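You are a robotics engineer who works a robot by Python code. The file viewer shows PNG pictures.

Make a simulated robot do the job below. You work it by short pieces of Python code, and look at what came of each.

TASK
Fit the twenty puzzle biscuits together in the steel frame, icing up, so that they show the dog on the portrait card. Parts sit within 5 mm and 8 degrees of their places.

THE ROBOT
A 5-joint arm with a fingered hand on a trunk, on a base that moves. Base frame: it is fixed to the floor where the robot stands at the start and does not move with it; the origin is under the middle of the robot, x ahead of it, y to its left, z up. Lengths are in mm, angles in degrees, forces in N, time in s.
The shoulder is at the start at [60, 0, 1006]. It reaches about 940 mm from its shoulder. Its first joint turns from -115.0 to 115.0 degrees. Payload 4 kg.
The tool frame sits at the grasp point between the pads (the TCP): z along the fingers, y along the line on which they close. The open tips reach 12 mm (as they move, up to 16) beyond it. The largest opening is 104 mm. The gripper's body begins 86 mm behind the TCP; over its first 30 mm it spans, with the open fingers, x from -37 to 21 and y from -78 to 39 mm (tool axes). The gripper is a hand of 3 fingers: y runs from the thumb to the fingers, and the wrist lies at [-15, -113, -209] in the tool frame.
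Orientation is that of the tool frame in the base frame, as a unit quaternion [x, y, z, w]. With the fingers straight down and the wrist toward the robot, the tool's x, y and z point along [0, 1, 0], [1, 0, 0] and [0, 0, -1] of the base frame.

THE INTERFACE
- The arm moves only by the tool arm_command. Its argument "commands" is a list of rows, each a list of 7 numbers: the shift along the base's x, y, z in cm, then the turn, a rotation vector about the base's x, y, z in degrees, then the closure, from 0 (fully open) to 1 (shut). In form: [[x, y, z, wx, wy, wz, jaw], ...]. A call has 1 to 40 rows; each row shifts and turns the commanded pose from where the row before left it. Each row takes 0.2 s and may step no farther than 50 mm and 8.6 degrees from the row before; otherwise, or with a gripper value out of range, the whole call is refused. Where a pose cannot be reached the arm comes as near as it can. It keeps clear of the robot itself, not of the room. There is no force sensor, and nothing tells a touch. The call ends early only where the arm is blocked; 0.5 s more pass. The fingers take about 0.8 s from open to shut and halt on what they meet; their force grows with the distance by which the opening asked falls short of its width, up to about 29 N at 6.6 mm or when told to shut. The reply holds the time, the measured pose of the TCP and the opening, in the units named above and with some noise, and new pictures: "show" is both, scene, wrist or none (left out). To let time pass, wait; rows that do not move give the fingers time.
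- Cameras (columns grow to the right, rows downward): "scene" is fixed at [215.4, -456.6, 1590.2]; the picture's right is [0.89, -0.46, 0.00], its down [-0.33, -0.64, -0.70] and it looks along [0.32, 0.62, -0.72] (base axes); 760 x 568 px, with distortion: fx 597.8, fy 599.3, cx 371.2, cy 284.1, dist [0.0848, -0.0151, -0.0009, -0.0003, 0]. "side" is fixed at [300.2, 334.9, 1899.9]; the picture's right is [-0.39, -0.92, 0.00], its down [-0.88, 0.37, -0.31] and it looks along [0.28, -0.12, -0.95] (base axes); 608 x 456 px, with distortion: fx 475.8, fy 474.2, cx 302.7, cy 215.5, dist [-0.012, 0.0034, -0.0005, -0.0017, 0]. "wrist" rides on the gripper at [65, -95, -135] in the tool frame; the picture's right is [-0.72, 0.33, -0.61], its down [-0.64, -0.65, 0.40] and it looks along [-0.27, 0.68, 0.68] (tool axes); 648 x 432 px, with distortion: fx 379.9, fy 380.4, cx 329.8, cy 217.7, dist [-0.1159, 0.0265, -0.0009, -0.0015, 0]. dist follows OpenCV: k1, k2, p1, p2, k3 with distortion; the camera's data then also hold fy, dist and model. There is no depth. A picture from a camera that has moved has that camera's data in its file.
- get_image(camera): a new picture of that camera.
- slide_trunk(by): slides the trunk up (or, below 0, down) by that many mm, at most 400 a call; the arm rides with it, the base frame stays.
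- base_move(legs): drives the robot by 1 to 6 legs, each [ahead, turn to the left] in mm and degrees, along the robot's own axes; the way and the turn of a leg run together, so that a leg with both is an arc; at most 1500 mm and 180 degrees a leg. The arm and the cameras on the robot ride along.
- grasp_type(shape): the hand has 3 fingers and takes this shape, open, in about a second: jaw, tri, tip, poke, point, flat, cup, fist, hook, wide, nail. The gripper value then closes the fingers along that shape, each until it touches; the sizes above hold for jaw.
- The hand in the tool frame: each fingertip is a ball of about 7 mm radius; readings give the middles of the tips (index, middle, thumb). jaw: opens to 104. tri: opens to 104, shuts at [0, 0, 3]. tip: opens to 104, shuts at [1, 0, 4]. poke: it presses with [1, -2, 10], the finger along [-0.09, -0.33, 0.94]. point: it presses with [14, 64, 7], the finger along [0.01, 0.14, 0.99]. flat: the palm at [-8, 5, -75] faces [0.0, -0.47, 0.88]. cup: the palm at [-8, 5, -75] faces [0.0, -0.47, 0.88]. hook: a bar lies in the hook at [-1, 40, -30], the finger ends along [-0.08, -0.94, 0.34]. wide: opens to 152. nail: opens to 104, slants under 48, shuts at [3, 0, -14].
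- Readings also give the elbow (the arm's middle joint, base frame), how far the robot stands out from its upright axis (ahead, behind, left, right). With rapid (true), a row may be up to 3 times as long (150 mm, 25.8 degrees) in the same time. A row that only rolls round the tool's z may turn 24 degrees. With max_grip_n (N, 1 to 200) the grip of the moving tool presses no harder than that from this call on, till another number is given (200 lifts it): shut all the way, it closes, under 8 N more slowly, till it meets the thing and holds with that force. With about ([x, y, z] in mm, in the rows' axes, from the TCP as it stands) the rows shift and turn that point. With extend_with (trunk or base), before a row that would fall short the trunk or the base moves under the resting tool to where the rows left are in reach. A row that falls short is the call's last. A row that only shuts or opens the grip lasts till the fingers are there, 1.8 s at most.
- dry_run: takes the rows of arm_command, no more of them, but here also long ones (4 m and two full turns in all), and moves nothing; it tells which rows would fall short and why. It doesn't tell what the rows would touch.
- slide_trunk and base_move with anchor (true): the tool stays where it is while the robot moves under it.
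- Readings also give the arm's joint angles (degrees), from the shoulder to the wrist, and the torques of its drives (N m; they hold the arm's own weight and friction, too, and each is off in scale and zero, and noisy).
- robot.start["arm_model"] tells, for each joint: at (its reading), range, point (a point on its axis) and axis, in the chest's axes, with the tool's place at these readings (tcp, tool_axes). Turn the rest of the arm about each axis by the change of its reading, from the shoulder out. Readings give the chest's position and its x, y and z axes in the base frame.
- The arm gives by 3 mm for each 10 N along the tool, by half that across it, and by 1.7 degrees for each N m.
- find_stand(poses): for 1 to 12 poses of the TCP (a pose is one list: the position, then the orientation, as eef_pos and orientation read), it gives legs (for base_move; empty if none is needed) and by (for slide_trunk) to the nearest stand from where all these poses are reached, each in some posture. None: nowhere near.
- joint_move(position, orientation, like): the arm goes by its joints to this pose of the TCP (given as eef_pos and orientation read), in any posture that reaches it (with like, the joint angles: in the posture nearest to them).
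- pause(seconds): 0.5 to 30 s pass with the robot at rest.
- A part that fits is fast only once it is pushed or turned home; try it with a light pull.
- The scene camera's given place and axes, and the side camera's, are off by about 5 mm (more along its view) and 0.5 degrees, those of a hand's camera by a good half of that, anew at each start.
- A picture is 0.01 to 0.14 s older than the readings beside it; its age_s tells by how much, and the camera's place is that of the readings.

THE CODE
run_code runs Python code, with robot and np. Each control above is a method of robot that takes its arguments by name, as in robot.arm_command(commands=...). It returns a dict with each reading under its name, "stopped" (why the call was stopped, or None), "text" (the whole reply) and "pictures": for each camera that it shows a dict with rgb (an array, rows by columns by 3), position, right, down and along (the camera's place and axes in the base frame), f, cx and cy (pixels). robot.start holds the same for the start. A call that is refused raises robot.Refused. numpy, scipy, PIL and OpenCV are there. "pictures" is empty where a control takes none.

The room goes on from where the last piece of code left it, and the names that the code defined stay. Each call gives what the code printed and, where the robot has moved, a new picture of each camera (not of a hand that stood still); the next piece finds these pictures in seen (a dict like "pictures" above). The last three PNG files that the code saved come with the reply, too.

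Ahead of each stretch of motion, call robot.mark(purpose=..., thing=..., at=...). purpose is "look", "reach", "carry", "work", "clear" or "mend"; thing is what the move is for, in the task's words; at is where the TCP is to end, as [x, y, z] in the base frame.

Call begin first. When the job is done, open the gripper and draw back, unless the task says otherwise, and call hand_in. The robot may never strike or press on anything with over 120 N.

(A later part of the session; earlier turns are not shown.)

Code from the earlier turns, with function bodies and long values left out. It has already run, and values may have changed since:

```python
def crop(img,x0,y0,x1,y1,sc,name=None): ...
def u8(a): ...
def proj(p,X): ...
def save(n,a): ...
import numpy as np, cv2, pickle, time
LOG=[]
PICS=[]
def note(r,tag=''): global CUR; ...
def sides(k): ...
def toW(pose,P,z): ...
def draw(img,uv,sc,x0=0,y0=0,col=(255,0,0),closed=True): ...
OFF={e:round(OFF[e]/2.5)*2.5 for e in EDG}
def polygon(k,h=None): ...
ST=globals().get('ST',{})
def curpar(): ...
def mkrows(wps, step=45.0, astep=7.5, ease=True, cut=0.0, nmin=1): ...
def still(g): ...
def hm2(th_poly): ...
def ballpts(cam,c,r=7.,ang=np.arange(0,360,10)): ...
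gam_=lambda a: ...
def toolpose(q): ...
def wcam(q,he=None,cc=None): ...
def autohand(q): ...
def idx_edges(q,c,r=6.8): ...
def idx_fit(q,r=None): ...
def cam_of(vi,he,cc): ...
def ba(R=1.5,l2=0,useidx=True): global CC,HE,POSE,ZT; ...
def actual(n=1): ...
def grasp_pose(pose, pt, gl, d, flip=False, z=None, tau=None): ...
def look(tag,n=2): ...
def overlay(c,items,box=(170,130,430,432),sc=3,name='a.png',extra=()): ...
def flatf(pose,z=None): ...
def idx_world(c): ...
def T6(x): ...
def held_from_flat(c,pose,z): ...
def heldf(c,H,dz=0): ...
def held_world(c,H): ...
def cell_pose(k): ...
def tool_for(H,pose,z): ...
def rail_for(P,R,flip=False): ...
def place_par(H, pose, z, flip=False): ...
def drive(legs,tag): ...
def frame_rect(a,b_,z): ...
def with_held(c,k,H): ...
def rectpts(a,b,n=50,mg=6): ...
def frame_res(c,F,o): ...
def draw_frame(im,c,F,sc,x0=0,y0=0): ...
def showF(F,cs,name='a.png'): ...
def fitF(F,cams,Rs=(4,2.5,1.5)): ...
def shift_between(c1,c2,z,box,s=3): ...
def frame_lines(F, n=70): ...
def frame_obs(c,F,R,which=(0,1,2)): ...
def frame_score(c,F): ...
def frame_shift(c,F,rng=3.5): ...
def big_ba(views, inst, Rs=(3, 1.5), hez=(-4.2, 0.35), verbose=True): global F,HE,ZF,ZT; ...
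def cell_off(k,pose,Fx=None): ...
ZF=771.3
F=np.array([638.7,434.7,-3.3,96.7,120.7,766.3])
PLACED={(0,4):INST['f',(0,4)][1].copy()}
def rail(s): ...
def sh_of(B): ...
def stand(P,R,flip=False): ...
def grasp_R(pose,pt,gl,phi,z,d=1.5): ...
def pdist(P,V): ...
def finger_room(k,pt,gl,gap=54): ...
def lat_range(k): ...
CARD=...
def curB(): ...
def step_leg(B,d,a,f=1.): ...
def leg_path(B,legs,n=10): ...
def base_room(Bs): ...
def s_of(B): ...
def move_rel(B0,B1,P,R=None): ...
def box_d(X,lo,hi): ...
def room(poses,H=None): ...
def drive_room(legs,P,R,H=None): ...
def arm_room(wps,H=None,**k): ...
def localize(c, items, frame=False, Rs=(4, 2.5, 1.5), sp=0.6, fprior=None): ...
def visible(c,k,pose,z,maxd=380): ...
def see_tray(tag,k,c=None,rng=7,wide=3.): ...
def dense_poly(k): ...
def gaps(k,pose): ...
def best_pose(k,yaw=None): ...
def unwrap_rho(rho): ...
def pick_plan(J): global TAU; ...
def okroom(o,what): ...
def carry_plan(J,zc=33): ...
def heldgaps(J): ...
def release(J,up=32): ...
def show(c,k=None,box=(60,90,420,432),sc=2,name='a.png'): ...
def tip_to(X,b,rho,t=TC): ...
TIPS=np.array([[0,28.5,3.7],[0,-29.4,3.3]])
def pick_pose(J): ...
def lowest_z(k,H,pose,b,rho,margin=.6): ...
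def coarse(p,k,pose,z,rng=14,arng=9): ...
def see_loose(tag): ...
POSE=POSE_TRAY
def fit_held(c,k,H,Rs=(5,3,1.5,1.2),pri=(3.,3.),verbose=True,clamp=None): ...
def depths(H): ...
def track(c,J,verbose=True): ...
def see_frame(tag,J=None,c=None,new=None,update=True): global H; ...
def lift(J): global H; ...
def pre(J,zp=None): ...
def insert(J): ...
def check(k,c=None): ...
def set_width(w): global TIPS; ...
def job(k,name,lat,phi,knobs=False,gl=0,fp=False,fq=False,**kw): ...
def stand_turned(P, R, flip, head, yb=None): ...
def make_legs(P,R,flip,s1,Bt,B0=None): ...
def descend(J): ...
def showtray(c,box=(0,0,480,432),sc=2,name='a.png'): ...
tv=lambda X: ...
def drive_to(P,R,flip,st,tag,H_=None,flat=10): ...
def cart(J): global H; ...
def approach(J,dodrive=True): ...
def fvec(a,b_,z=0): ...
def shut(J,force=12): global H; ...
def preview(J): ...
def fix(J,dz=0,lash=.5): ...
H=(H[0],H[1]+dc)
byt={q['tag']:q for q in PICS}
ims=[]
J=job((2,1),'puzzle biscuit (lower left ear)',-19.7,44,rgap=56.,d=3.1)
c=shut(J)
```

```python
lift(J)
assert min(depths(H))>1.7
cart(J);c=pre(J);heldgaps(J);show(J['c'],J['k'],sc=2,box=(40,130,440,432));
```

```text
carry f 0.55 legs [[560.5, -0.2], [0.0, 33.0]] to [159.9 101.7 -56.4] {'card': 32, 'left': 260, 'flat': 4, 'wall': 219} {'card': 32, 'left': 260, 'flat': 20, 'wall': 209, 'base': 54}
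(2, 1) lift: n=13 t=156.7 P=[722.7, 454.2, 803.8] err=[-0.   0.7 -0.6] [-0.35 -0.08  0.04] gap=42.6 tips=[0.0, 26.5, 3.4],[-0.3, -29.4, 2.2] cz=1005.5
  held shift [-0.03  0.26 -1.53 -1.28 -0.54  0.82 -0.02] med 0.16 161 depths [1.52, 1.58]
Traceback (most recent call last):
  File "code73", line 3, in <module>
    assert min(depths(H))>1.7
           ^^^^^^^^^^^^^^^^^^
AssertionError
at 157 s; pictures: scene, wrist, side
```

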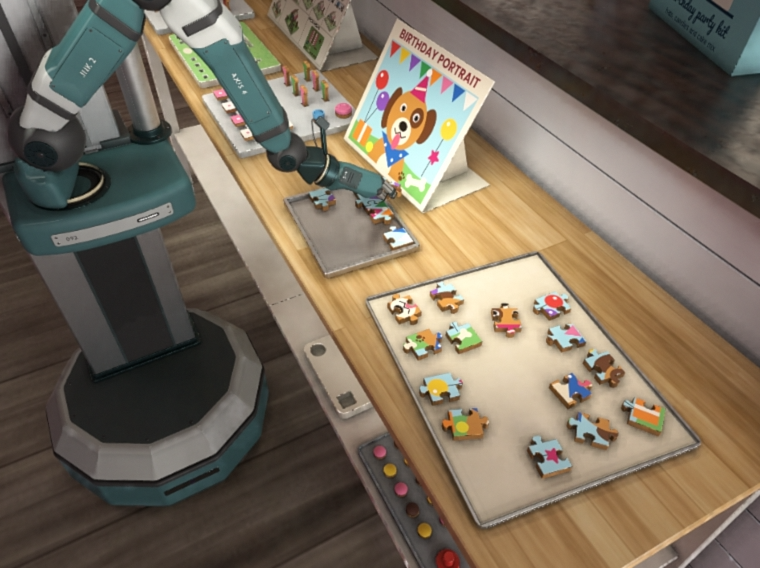

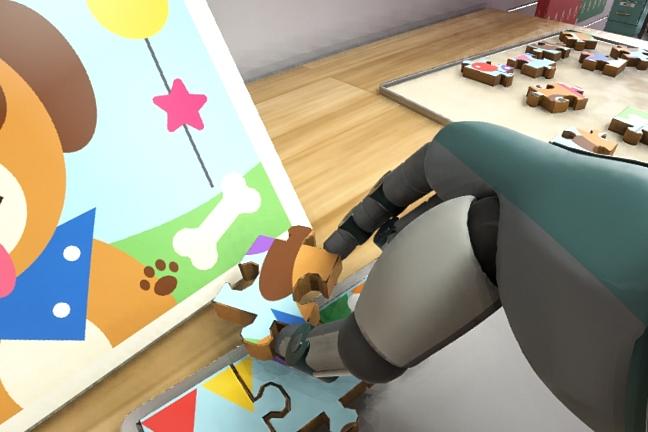

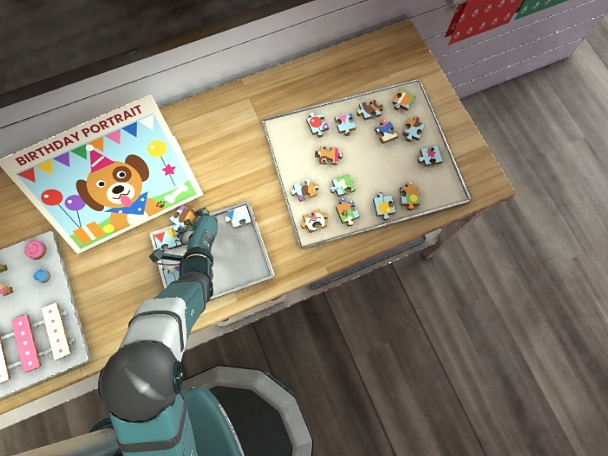

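```python
cart(J);c=pre(J);heldgaps(J);show(J['c'],J['k'],sc=2,box=(40,130,440,432));
```

```text
room ('drive', 10) {'card': 30, 'left': 259, 'flat': 17, 'wall': 209, 'base': 54}
(2, 1) over [[561.6, -0.2], [0.0, 33.0]] t 161.6 chest [159.3, 96.1, 1006.2] -56.3 P [752.6 231.3 804.4]
  held shift [-0.04  0.32 -1.68 -1.33 -0.67  0.82 -0.04] med 0.16 162 depths [1.45, 1.38]
  aim [ 0. -0.  0.] zp 17.5 yaw/tilt left [0.02 0.18 0.18] q [-97.  39.   0. 121.   0. -36.  59.]
  room ('arm', -3) {'card': 81, 'left': 258, 'flat': 4, 'wall': 239}
(2, 1) pre: n=9 t=163.9 P=[613.9, 463.5, 789.9] err=[-0.3  1.9 -0. ] [-0.06  0.05 -0.08] gap=42.6 tips=[0.0, 26.5, 3.4],[-0.3, -29.4, 2.2] cz=1006.2
  held shift [-0.04  0.34 -1.79 -1.94 -0.79  0.77 -0.05] med 0.14 159 depths [1.61, 1.43]
  (2, 1) pre: cc=[ 0.5 -0.5 -1.1] sd=[0.11 0.16 0.17] med=0.08 nf=245 np=3  held off=[ 0.86  0.43 -0.14] z=16.2 tilt=[ 0.2 -0.5]
  gaps {(2, 0): 0.9}
at 164 s; pictures: scene, wrist, side, a.png
```

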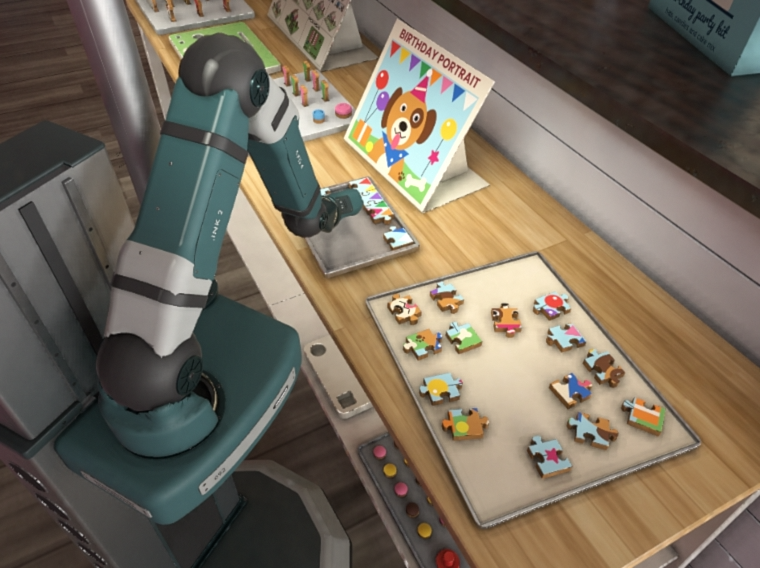

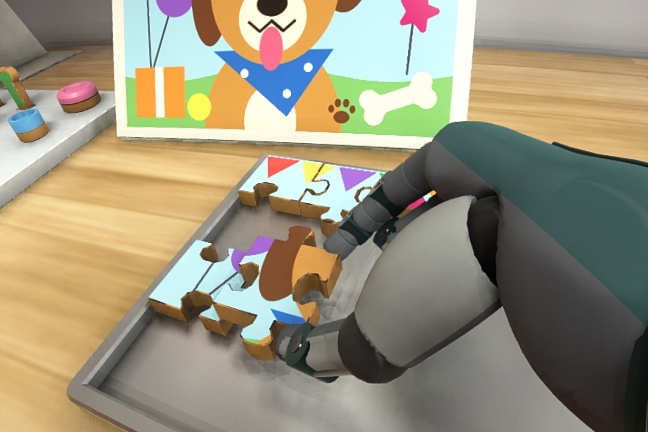

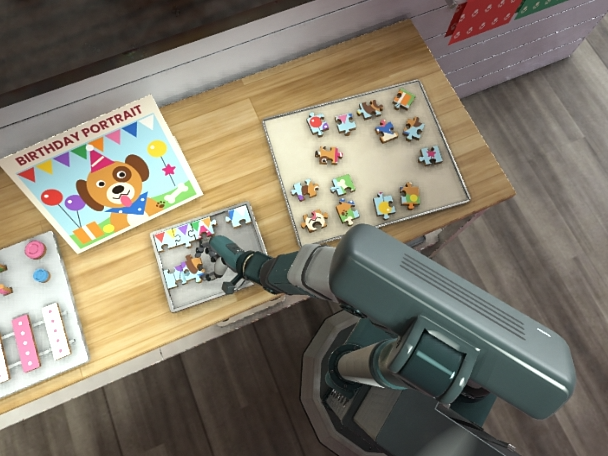

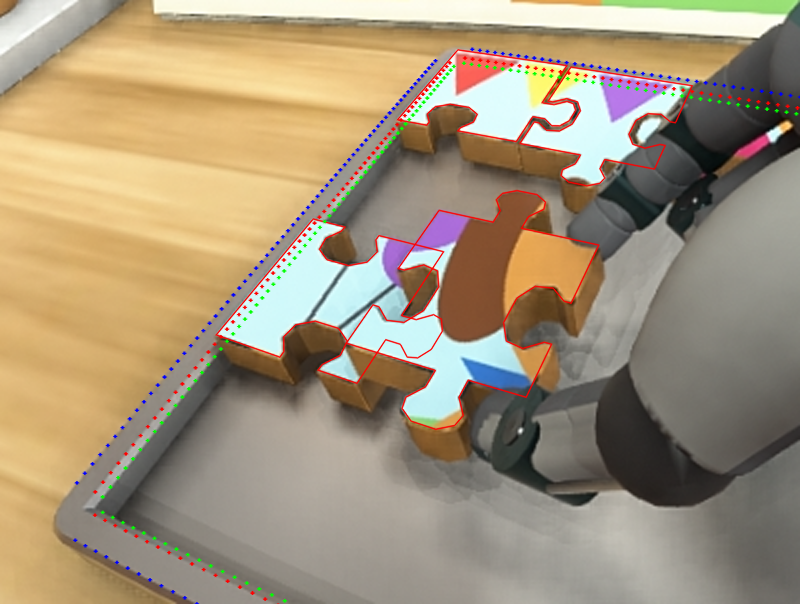

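```python
import os,glob,inspect
print(os.getcwd()); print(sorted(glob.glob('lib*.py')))
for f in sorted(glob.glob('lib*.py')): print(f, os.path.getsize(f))
print({k:(v if not hasattr(v,'shape') or np.size(v)<8 else '...') for k,v in J.items() if not isinstance(v,(dict,list))})
```

```text
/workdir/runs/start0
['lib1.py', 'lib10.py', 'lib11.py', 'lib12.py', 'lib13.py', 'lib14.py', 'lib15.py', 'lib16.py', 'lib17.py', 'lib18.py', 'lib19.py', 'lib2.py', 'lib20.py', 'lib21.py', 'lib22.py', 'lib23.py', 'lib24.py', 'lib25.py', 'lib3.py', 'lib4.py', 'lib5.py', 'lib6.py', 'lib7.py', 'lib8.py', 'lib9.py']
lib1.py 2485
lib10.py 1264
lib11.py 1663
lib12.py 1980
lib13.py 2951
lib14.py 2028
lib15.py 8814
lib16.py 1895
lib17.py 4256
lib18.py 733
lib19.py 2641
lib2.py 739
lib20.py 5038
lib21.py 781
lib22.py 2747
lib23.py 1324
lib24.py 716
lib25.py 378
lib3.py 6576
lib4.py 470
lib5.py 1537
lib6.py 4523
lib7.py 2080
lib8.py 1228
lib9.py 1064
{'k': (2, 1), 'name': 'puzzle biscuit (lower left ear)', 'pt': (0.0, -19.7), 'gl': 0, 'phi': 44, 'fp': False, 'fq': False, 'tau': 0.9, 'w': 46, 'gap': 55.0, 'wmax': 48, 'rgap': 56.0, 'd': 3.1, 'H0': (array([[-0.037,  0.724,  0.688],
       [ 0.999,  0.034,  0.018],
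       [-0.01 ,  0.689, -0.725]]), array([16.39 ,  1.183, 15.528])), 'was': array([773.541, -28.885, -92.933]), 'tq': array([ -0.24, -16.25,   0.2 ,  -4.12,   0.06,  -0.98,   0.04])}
at 164 s; pictures: none, as the robot has not moved
```

```python
J['margin']=.7
insert(J); show(J['c'],J['k'],box=(100,100,460,432),sc=3)
```

```text
insert by [ -0.89  -0.38 -15.71] to top 0.5
(2, 1) in: n=5 t=165.1 P=[614.2, 462.5, 773.5] err=[0.1 0.9 0.4] [-0.06  0.05 -0.08] gap=42.6 tips=[0.0, 26.5, 3.4],[-0.3, -29.4, 2.2] cz=1006.2
  held shift [-0.05  0.38 -1.76 -1.5  -0.73  0.78 -0.03] med 0.13 160 depths [1.46, 1.33]
  (2, 1) in: cc=[-0.   0.4 -0.9] sd=[0.08 0.15 0.15] med=0.07 nf=267 np=3 moved {(2, 0): [-0.2, -0.2, -0.5]} held off=[-0.57  0.04 -0.14] z=0.7 tilt=[0.2 0. ]
  dtq [ 0.18  0.06  0.14 -0.14  0.05 -0.11 -0.01]
  gaps {(2, 0): 1.8}
at 165 s; pictures: scene, wrist, side, a.png
```

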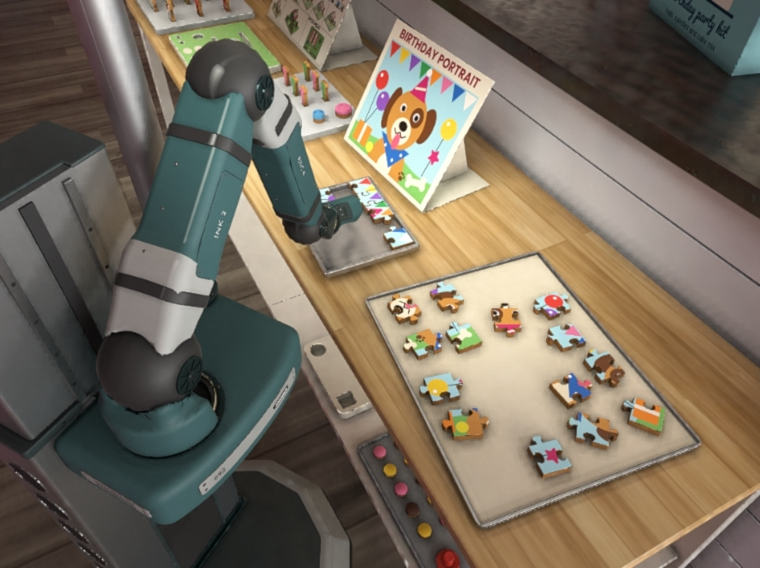

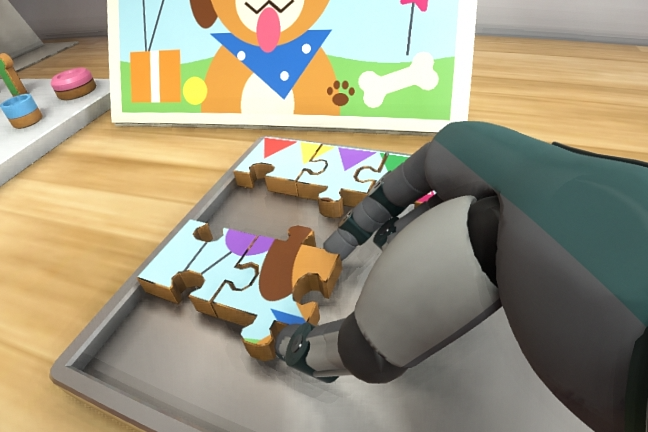

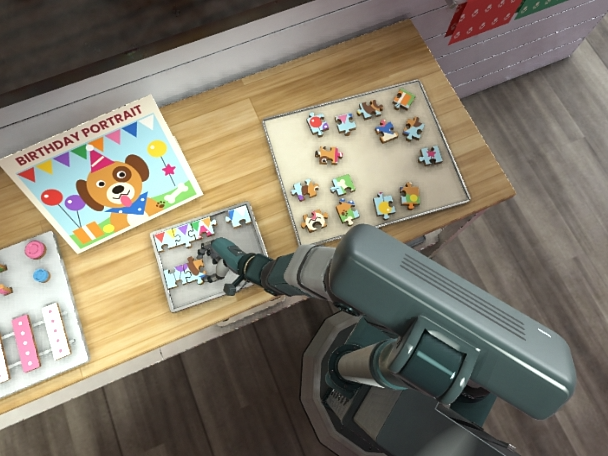

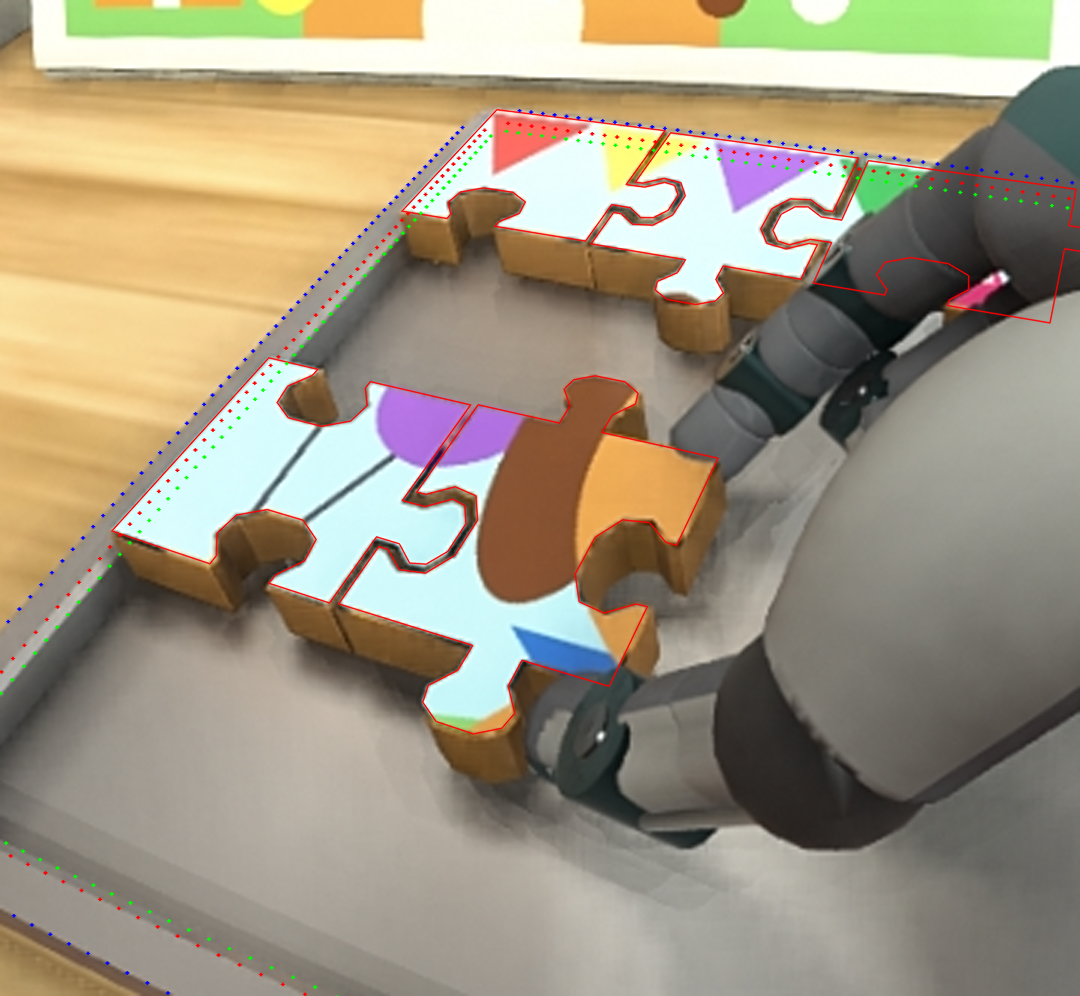

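```python
c=release(J); show(c,None,box=(60,60,460,432),sc=2)
for k in sorted(POSE): print(k,POSE[k].round(1),[ (t,round(OFF[e],1) if t else None) for n,t,e in sides(k)])
print(TIPS, ST['P'],curpar())
```

```text
(2, 1) up: n=4 t=166.9 P=[613.8, 460.5, 806.0] err=[ 0.2 -1.1  0.8] [-0.1   0.16 -0.16] gap=56.1 tips=[-0.1, 35.1, 3.9],[-0.9, -35.8, 3.6] cz=1006.2
  (2, 1) seated: cc=[ 0.   0.9 -0.7] sd=[0.13 0.15 0.18] med=0.12 nf=241 np=4 
  SEATED (2, 1) off [-1.3  -0.79  0.25] dz 0.1 tilt [0.1 0. ] med 0.16 gaps {(2, 0): 1.0}
(0, 3) [844.1 -21.1  -8.2] [(0, None), (-1, 5.0), (1, 2.5), (-1, 2.5)]
(1, 0) [869.9  48.9  -1.4] [(1, 5.0), (0, None), (1, 5.0), (-1, 5.0)]
(1, 1) [706.5 155.7  -1.1] [(-1, -2.5), (1, 5.0), (-1, 2.5), (1, -2.5)]
(1, 2) [ 772.8   59.6 -116.8] [(1, 2.5), (-1, -2.5), (1, 2.5), (-1, 2.5)]
(1, 3) [ 855.1 -100.5  173.6] [(-1, 2.5), (1, 2.5), (-1, 2.5), (1, 0.0)]
(1, 4) [588.2 -13.9 167.1] [(1, -2.5), (-1, 0.0), (1, -2.5), (0, None)]
(2, 2) [619.9 165.8 179.2] [(-1, 2.5), (1, -2.5), (-1, -5.0), (1, 0.0)]
(2, 3) [ 755.5 -183.1  -44.8] [(1, 2.5), (-1, 0.0), (1, 2.5), (-1, -5.0)]
(2, 4) [ 666.4 -190.7  -10.8] [(-1, -2.5), (1, -5.0), (-1, 2.5), (0, None)]
(3, 0) [ 848.4 -200.8  125.9] [(1, -5.0), (0, None), (0, None), (-1, 0.0)]
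(3, 1) [586.9 -86.1  67.9] [(-1, -5.0), (1, 0.0), (0, None), (1, 0.0)]
(3, 2) [ 774.4 -111.4    1. ] [(1, -5.0), (-1, 0.0), (0, None), (-1, -2.5)]
(3, 3) [609.9  79.2 -92.7] [(-1, 2.5), (1, -2.5), (0, None), (1, -5.0)]
(3, 4) [680.1  58.5  87. ] [(1, 2.5), (-1, -5.0), (0, None), (0, None)]
[[  0.   26.8   3.9]
 [  0.  -30.2   3.2]] [612.917 460.913 805.24 ] (np.float64(40.92156346015498), np.float64(55.82497935969094), np.float64(58.78619073032291))
at 167 s; pictures: scene, wrist, side, a.png
```

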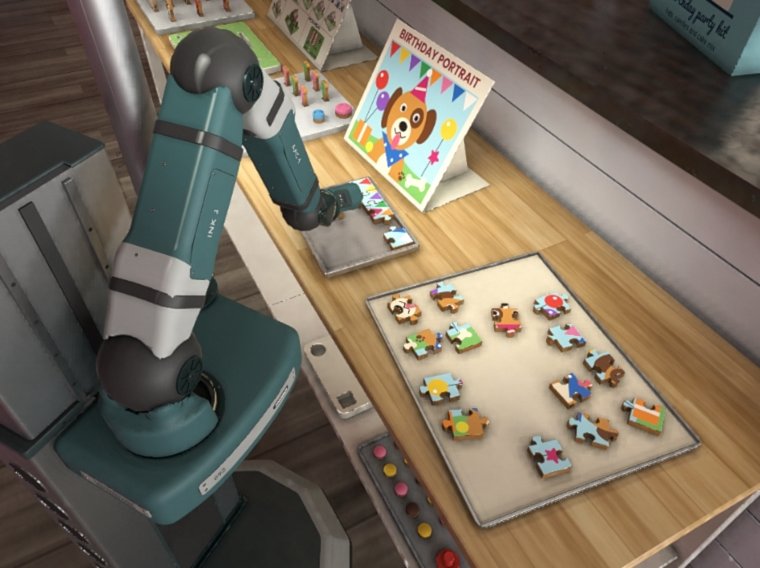

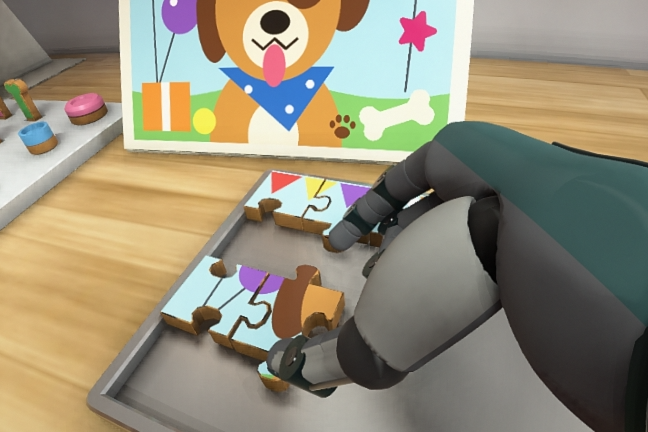

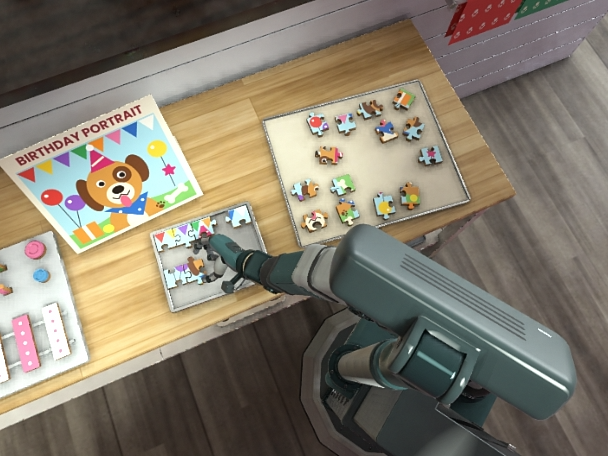

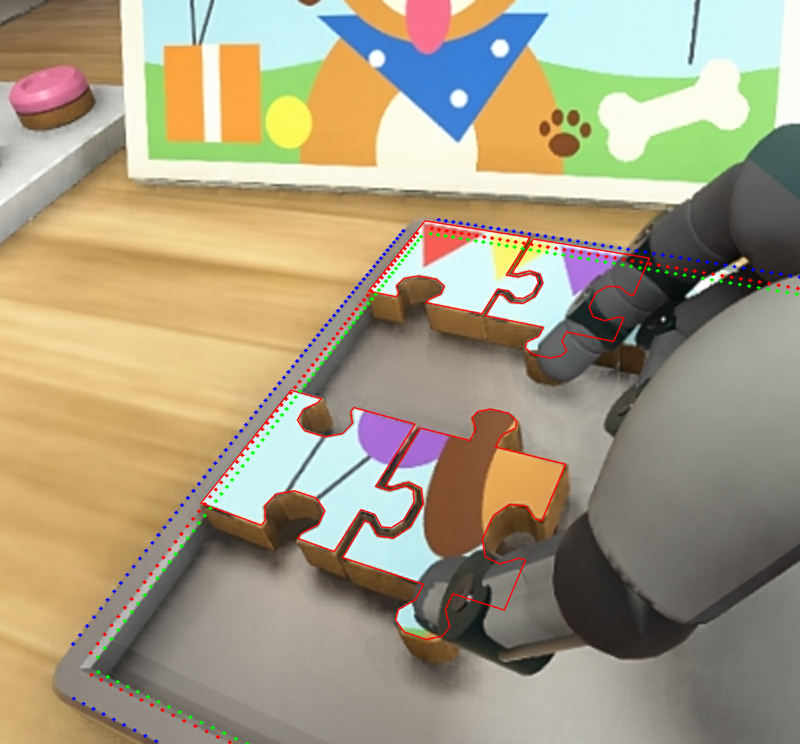

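```python
for lat,kn in((-3.5,True),(10.5,False)):
  for phi in(10,15,20,25,30,35):
    J=job((3,0),'puzzle biscuit (gift box corner)',lat,phi,knobs=kn,gl=180,fq=True)
    try: print(lat,phi,end=' ');preview(J)
    except Exception as e: print('fail',repr(e))
print(lat_range((3,0)), CARD)
```

```text
-3.5 10 fail TypeError("'NoneType' object is not subscriptable")
-3.5 15 (3, 0) room [82.3 26.1] [4.5 4.5] pick [160. 322. -90.] [-54.  80.   0.  27.   0.  33.  24.] place [160. 509. -82.] [ -97.   47.    0.   89.    0.   85. -156.] legs [[0.0, -34.0], [-226.0, 0.0]] {'card': 61, 'left': 308, 'flat': 24, 'wall': 250, 'base': 54}
-3.5 20 (3, 0) room [82.3 26.1] [4.5 4.5] pick [160. 229. -90.] [-60.  63.   0.  61.   0.  14.  31.] place [160. 472. -76.] [ -97.   50.    0.   85.    0.   87. -149.] legs [[0.0, -34.0], [-133.0, 0.0]] {'card': 101, 'left': 308, 'flat': 24, 'wall': 251, 'base': 55}
-3.5 25 (3, 0) room [82.3 26.1] [4.5 4.5] pick [160. 153. -90.] [-65.  57.   0.  75.   0.   3.  37.] place [160. 436. -71.] [ -97.   53.    0.   80.    0.   91. -143.] legs [[0.0, -34.0], [-58.0, 0.0]] {'card': 101, 'left': 308, 'flat': 24, 'wall': 251, 'base': 55}
-3.5 30 (3, 0) room [82.3 26.1] [4.5 4.5] pick [160.  92. -90.] [-69.  53.   0.  85.   0.  -5.  43.] place [160. 403. -67.] [ -97.   57.    0.   74.    0.   96. -137.] legs [[0.0, -34.0], [4.0, -0.0]] {'card': 101, 'left': 308, 'flat': 24, 'wall': 251, 'base': 55}
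-3.5 35 (3, 0) room [82.3 26.1] [4.5 4.5] pick [160.  41. -90.] [-73.  52.   0.  91.   0. -12.  49.] place [160. 372. -63.] [ -97.   61.    0.   67.    0.  101. -131.] legs [[0.0, -34.0], [55.0, -0.0]] {'card': 101, 'left': 308, 'flat': 24, 'wall': 251, 'base': 55}
10.5 10 fail TypeError("'NoneType' object is not subscriptable")
10.5 15 (3, 0) room [74.  24.8] [4.5 2. ] pick [160. 303. -90.] [-54.  75.   0.  36.   0.  29.  24.] place [160. 525. -82.] [ -97.   46.    0.   90.    0.   84. -156.] legs [[0.0, -34.0], [-207.0, 0.0]] {'card': 75, 'left': 308, 'flat': 24, 'wall': 250, 'base': 54}
10.5 20 (3, 0) room [74.  24.8] [4.5 2. ] pick [160. 211. -90.] [-60.  61.   0.  64.   0.  12.  31.] place [160. 488. -76.] [ -97.   49.    0.   87.    0.   87. -149.] legs [[0.0, -34.0], [-115.0, 0.0]] {'card': 101, 'left': 308, 'flat': 24, 'wall': 251, 'base': 55}
10.5 25 (3, 0) room [74.  24.8] [4.5 2. ] pick [160. 136. -90.] [-65.  55.   0.  78.   0.   2.  37.] place [160. 453. -71.] [ -97.   52.    0.   82.    0.   90. -143.] legs [[0.0, -34.0], [-41.0, 0.0]] {'card': 101, 'left': 308, 'flat': 24, 'wall': 251, 'base': 55}
10.5 30 (3, 0) room [74.  24.8] [4.5 2. ] pick [160.  75. -90.] [-69.  52.   0.  87.   0.  -6.  43.] place [160. 421. -67.] [ -97.   56.    0.   77.    0.   95. -137.] legs [[0.0, -34.0], [20.0, -0.0]] {'card': 101, 'left': 308, 'flat': 24, 'wall': 251, 'base': 55}
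10.5 35 (3, 0) room [74.  24.8] [4.5 2. ] pick [160.  25. -90.] [-73.  51.   0.  93.   0. -13.  49.] place [160. 390. -63.] [ -97.   60.    0.   69.    0.  100. -131.] legs [[0.0, -34.0], [71.0, -0.0]] {'card': 101, 'left': 308, 'flat': 24, 'wall': 251, 'base': 55}
(-19.8, 9.8) [[ 949.569  415.287 1016.691]
 [ 799.811  401.465  756.234]
 [ 769.414  739.671  758.345]]
at 167 s; pictures: none, as the robot has not moved
```

```python
J=job((3,0),'puzzle biscuit (gift box corner)',-4.0,30,knobs=True,gl=180,fq=True)
P,R,st,legs=pick_plan(J); print(legs, J['pt'])
robot.mark(purpose='reach',thing=J['name'],at=P.round(1).tolist())
lg=[[0,-90-ST['head']]]; okroom(drive_room(lg,ST['P'],ST['R']),('drive',15)); drive(lg,'(3, 0) stand')
c=approach(J,dodrive=False); showtray(c)
```

```text
[[  0.    -33.688]
 [  3.557  -0.002]] (6.5, -4.0)
  room ('drive', 15) {'card': 101, 'left': 308, 'flat': 24, 'wall': 251, 'base': 55}
(3, 0) stand [[0.0, -33.7]] t 169.2 chest [159.3, 95.9, 1006.2] -90.38 P [739.6 144.9 805.7]
  phi 29.7 th -21.3 q [-69.  54.   0.  84.   0.  -4.  43.]
  room ('arm', 3) {'card': 262, 'left': 618, 'flat': 5, 'wall': 153}
(3, 0) hover: n=10 t=171.6 P=[846.8, -193.1, 787.3] err=[ 0.4  1.  -0.7] [ 0.03  0.05 -0.04] gap=64.7 tips=[-0.2, 41.4, 4.2],[1.4, -41.9, 3.4] cz=1006.2
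  (3, 0) hover: cc=[-0.2  0.  -0.3] sd=[0.32 0.31 0.27] med=0.21 n=49/2 moved=[-0.36 -0.06 -0.16] TCP=[ 845.9 -193.7  787.4]
at 172 s; pictures: scene, wrist, side, a.png
```

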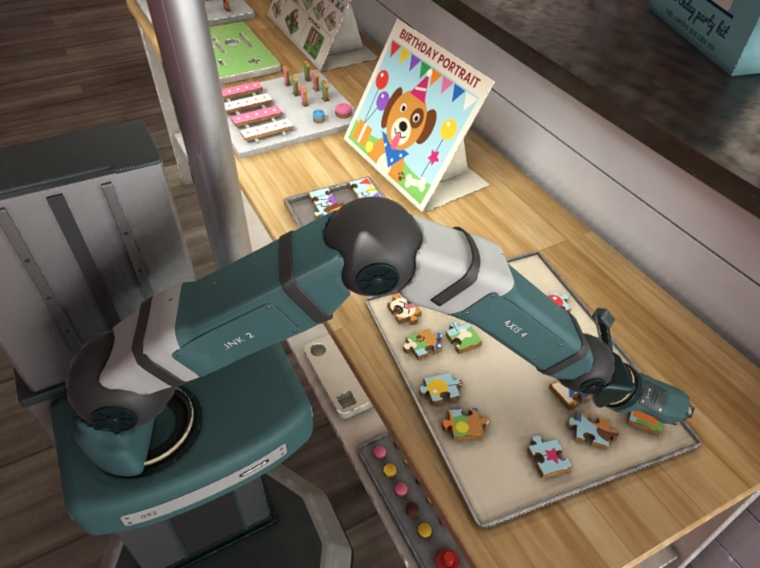

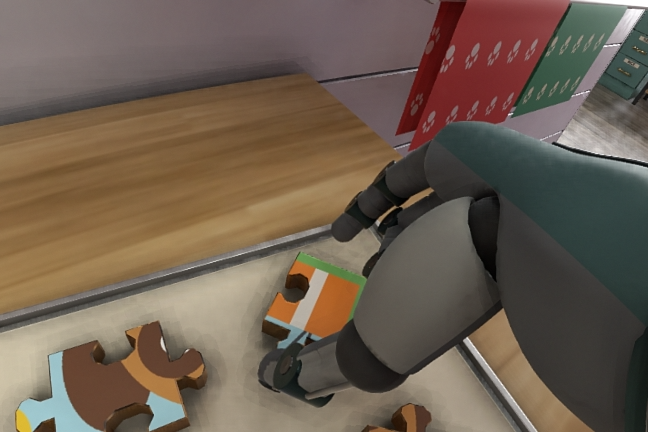

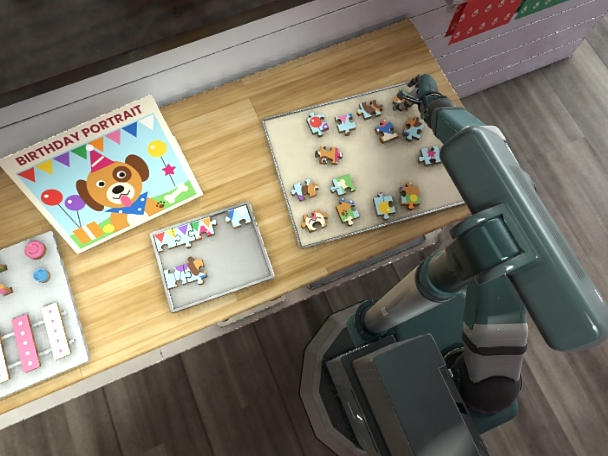

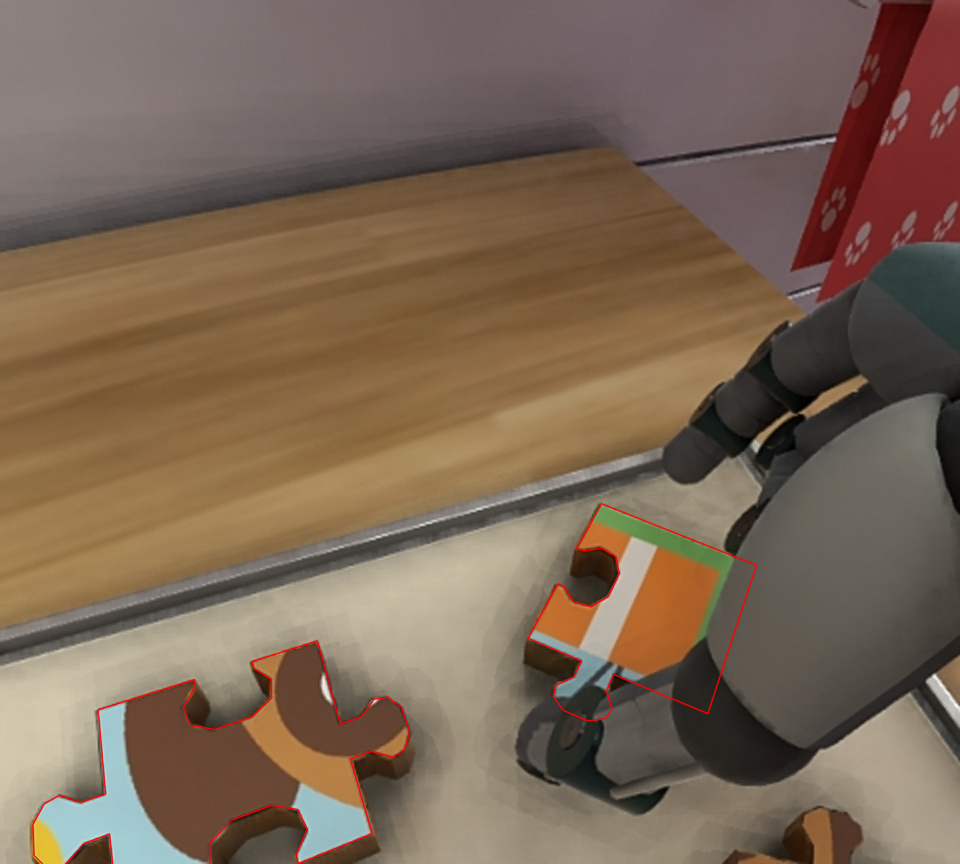

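```python
c=descend(J); c=shut(J); overlay(c,[(J['k'],heldf(c,H))],box=(200,180,440,432),sc=4)
print(depths(H))
wps,kw,legs,Pt=carry_plan(J); rows,_,_,X=mkrows(wps,**kw); print(len(rows)); print(X.round(0)[::3])
d=robot.dry_run(commands=rows[:40]); print(d['text'])
```

```text
(3, 0) down: n=4 t=172.8 P=[846.8, -194.4, 767.8] err=[ 0.8 -0.2  0.8] [-0.07  0.19  0.12] gap=64.7 tips=[-0.2, 41.4, 4.2],[1.4, -41.9, 3.4] cz=1006.2
  (3, 0) down: cc=[-0.2 -0.3 -0.1] sd=[0.32 0.3  0.21] med=0.23 n=50/2 moved=[ 0.69 -0.22  0.93] TCP=[ 846.4 -194.7  767.3]
  left [ 0.23  0.29 -0.24] dtq [ 0.37 -0.82  0.23  0.57  0.02  0.1   0.02]
(3, 0) shut: n=2 t=174.3 P=[846.8, -194.2, 768.2] err=[0.4 0.5 0.9] [-0.17  0.15  0.09] gap=53.6 tips=[0.5, 34.3, 4.3],[0.1, -35.5, 3.2] cz=1006.2
  (3, 0) shut: cc=[-0.2 -0.2  0.1] sd=[0.32 0.3  0.23] med=0.22 n=41/2 moved=[-0.34 -0.56 -0.88] TCP=[ 846.4 -194.5  767.8]
  held shift [-0.01 -0.04 -0.01  0.05  0.17 -0.01 -0.04] med 0.14 78 depths [2.55, 2.83]
  pinch middle in tool [1.  0.5 1.1]
[2.55, 2.83]
  carry f 1 legs [[-306.5, 0.4], [0.0, 22.8]] to [160.3 402.4 -67.2] {'card': 288, 'left': 637, 'flat': 5, 'wall': 144} {'card': 99, 'left': 141, 'flat': 20, 'wall': 228, 'base': 54}
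29
[[ 846. -194.  790.   47.   42.    1.]
 [ 827. -175.  825.   36.   21.    1.]
 [ 795. -145.  836.   25.    1.    1.]
 [ 765. -115.  847.   15.  -19.    1.]
 [ 734.  -85.  857.    5.  -38.    1.]
 [ 704.  -55.  858.   -5.  -57.    1.]
 [ 672.  -25.  849.  -15.  -76.    1.]
 [ 641.    6.  840.  -25.  -95.    1.]
 [ 609.   37.  831.  -35. -114.    1.]
 [ 594.   51.  808.  -46. -135.    1.]]
every row is in reach
fingertips at the last pose, as now bent (base frame): [[562.0, 65.0, 801.0], [612.0, 81.0, 847.0], [624.0, 34.0, 801.0]]
at 174 s; pictures: scene, wrist, side, a.png
```

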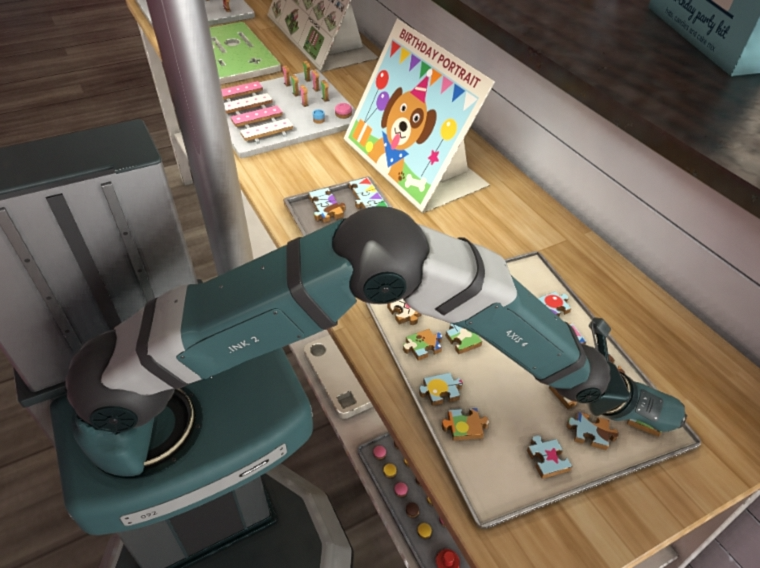

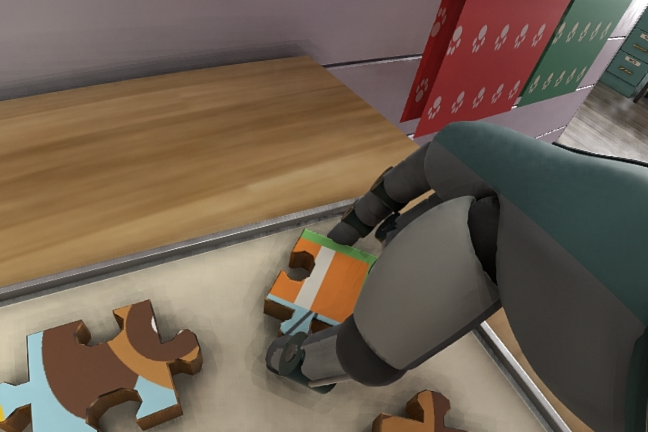

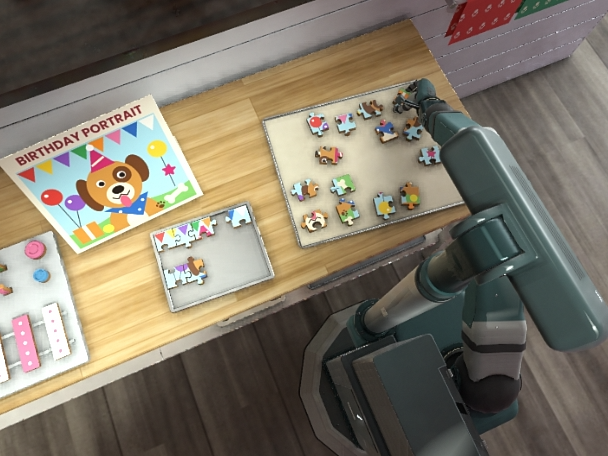

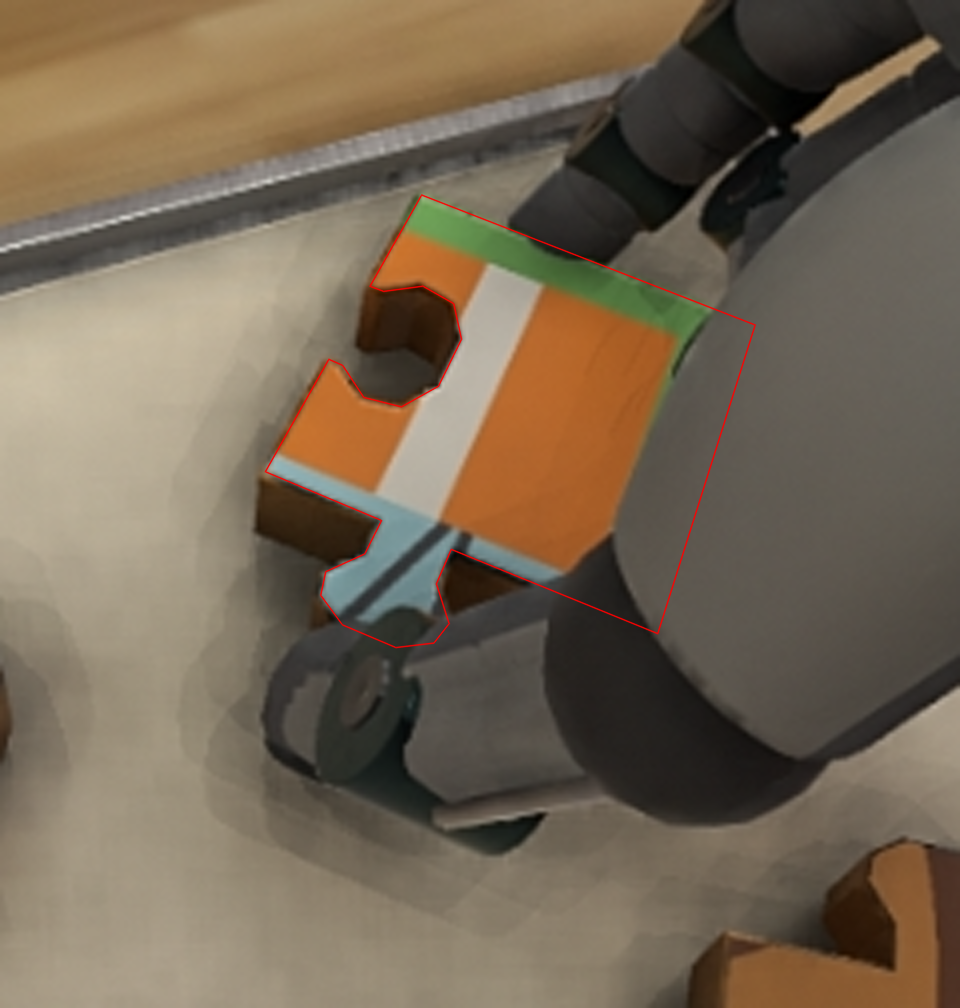

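```python
c=lift(J); overlay(c,[(J['k'],heldf(c,H))],box=(200,180,440,432),sc=3); print(CUR['joint angles'],held_world(c,H))
```

```text
carry f 1 legs [[-306.5, 0.4], [0.0, 22.8]] to [160.3 402.4 -67.2] {'card': 288, 'left': 637, 'flat': 5, 'wall': 144} {'card': 99, 'left': 141, 'flat': 20, 'wall': 228, 'base': 54}
(3, 0) lift: n=29 t=180.6 P=[594.1, 51.6, 802.8] err=[-0.2  0.5 -2. ] [-0.08 -0.06 -0.14] gap=53.6 tips=[0.5, 34.3, 4.3],[-1.8, -35.4, 2.9] cz=1006.2
  held shift [ 0.01 -0.07 -0.27  0.15  0.15  1.05 -0.05] med 0.12 82 depths [2.34, 2.43]
[-96.8, 54.3, 0.0, 75.3, 0.0, 97.1, -136.9] (array([589.547,  56.254, 802.927]), array([-25.574,   0.104,   0.113]))
at 181 s; pictures: scene, wrist, side, a.png
```

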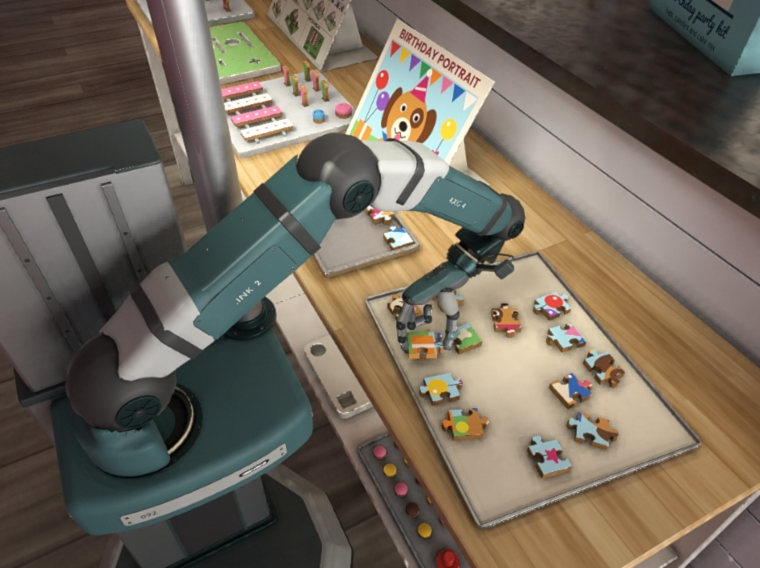

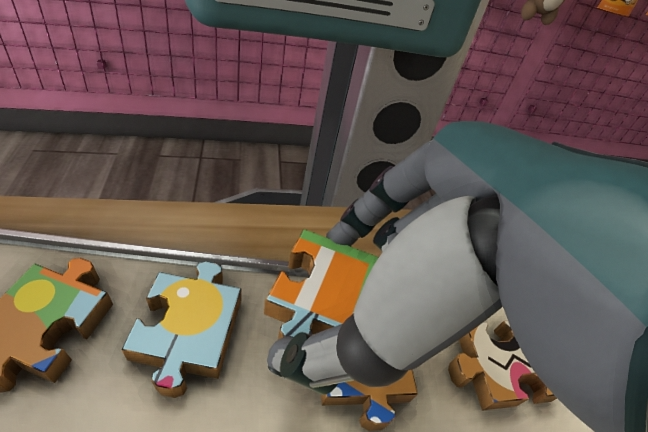

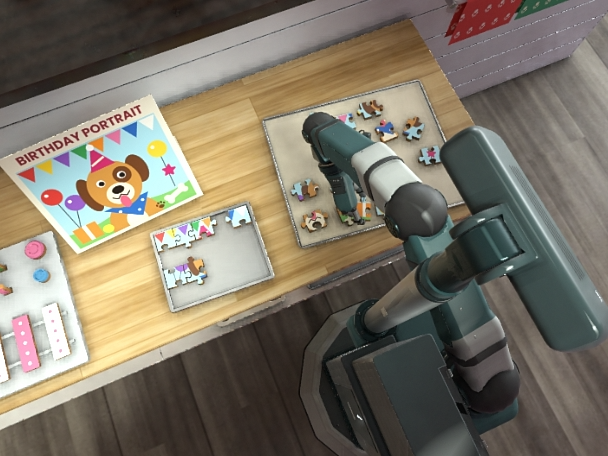

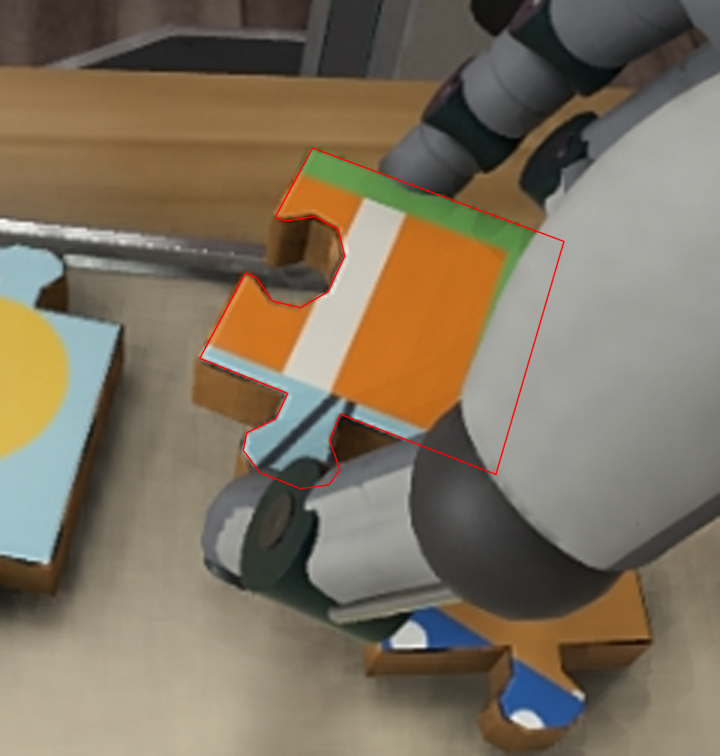

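```python
c=cart(J); c=pre(J); heldgaps(J); show(c,J['k'],box=(100,100,500,432),sc=2.5 if 0 else 3)
```

```text
room ('drive', 10) {'card': 97, 'left': 140, 'flat': 18, 'wall': 227, 'base': 54}
(3, 0) over [[-313.7, 0.4], [0.0, 21.9]] t 184.0 chest [160.4, 412.9, 1005.5] -68.31 P [581.1 533.3 804.2]
  held shift [ 0.02 -0.39 -0.4  -0.04  0.55 -0.34 -0.02] med 0.14 80 depths [2.41, 2.02]
  aim [-0.03  0.01 -0.02] zp 19.5 yaw/tilt left [-0.12  0.92  1.5 ] q [ -97.   55.    0.   77.    0.   95. -139.]
  room ('arm', -3) {'card': 121, 'left': 138, 'flat': 5, 'wall': 277}
(3, 0) pre: n=3 t=185.1 P=[578.5, 533.1, 792.7] err=[0.6 0.6 1.1] [-0.08 -0.04 -0.1 ] gap=53.6 tips=[0.5, 34.3, 4.3],[-0.4, -34.8, 2.8] cz=1005.5
  held shift [ 0.02 -0.69 -0.19 -0.85  0.28  0.84 -0.04] med 0.11 79 depths [2.54, 2.48]
  (3, 0) pre: cc=[ 0.2  0.7 -0.3] sd=[0.14 0.1  0.17] med=0.12 nf=205 np=2  held off=[0.84 0.33 0.9 ] z=20.4 tilt=[0.5 0.6]
  gaps {(2, 0): 0.1, 'near': 2.0, 'left': 0.8}
at 185 s; pictures: scene, wrist, side, a.png
```

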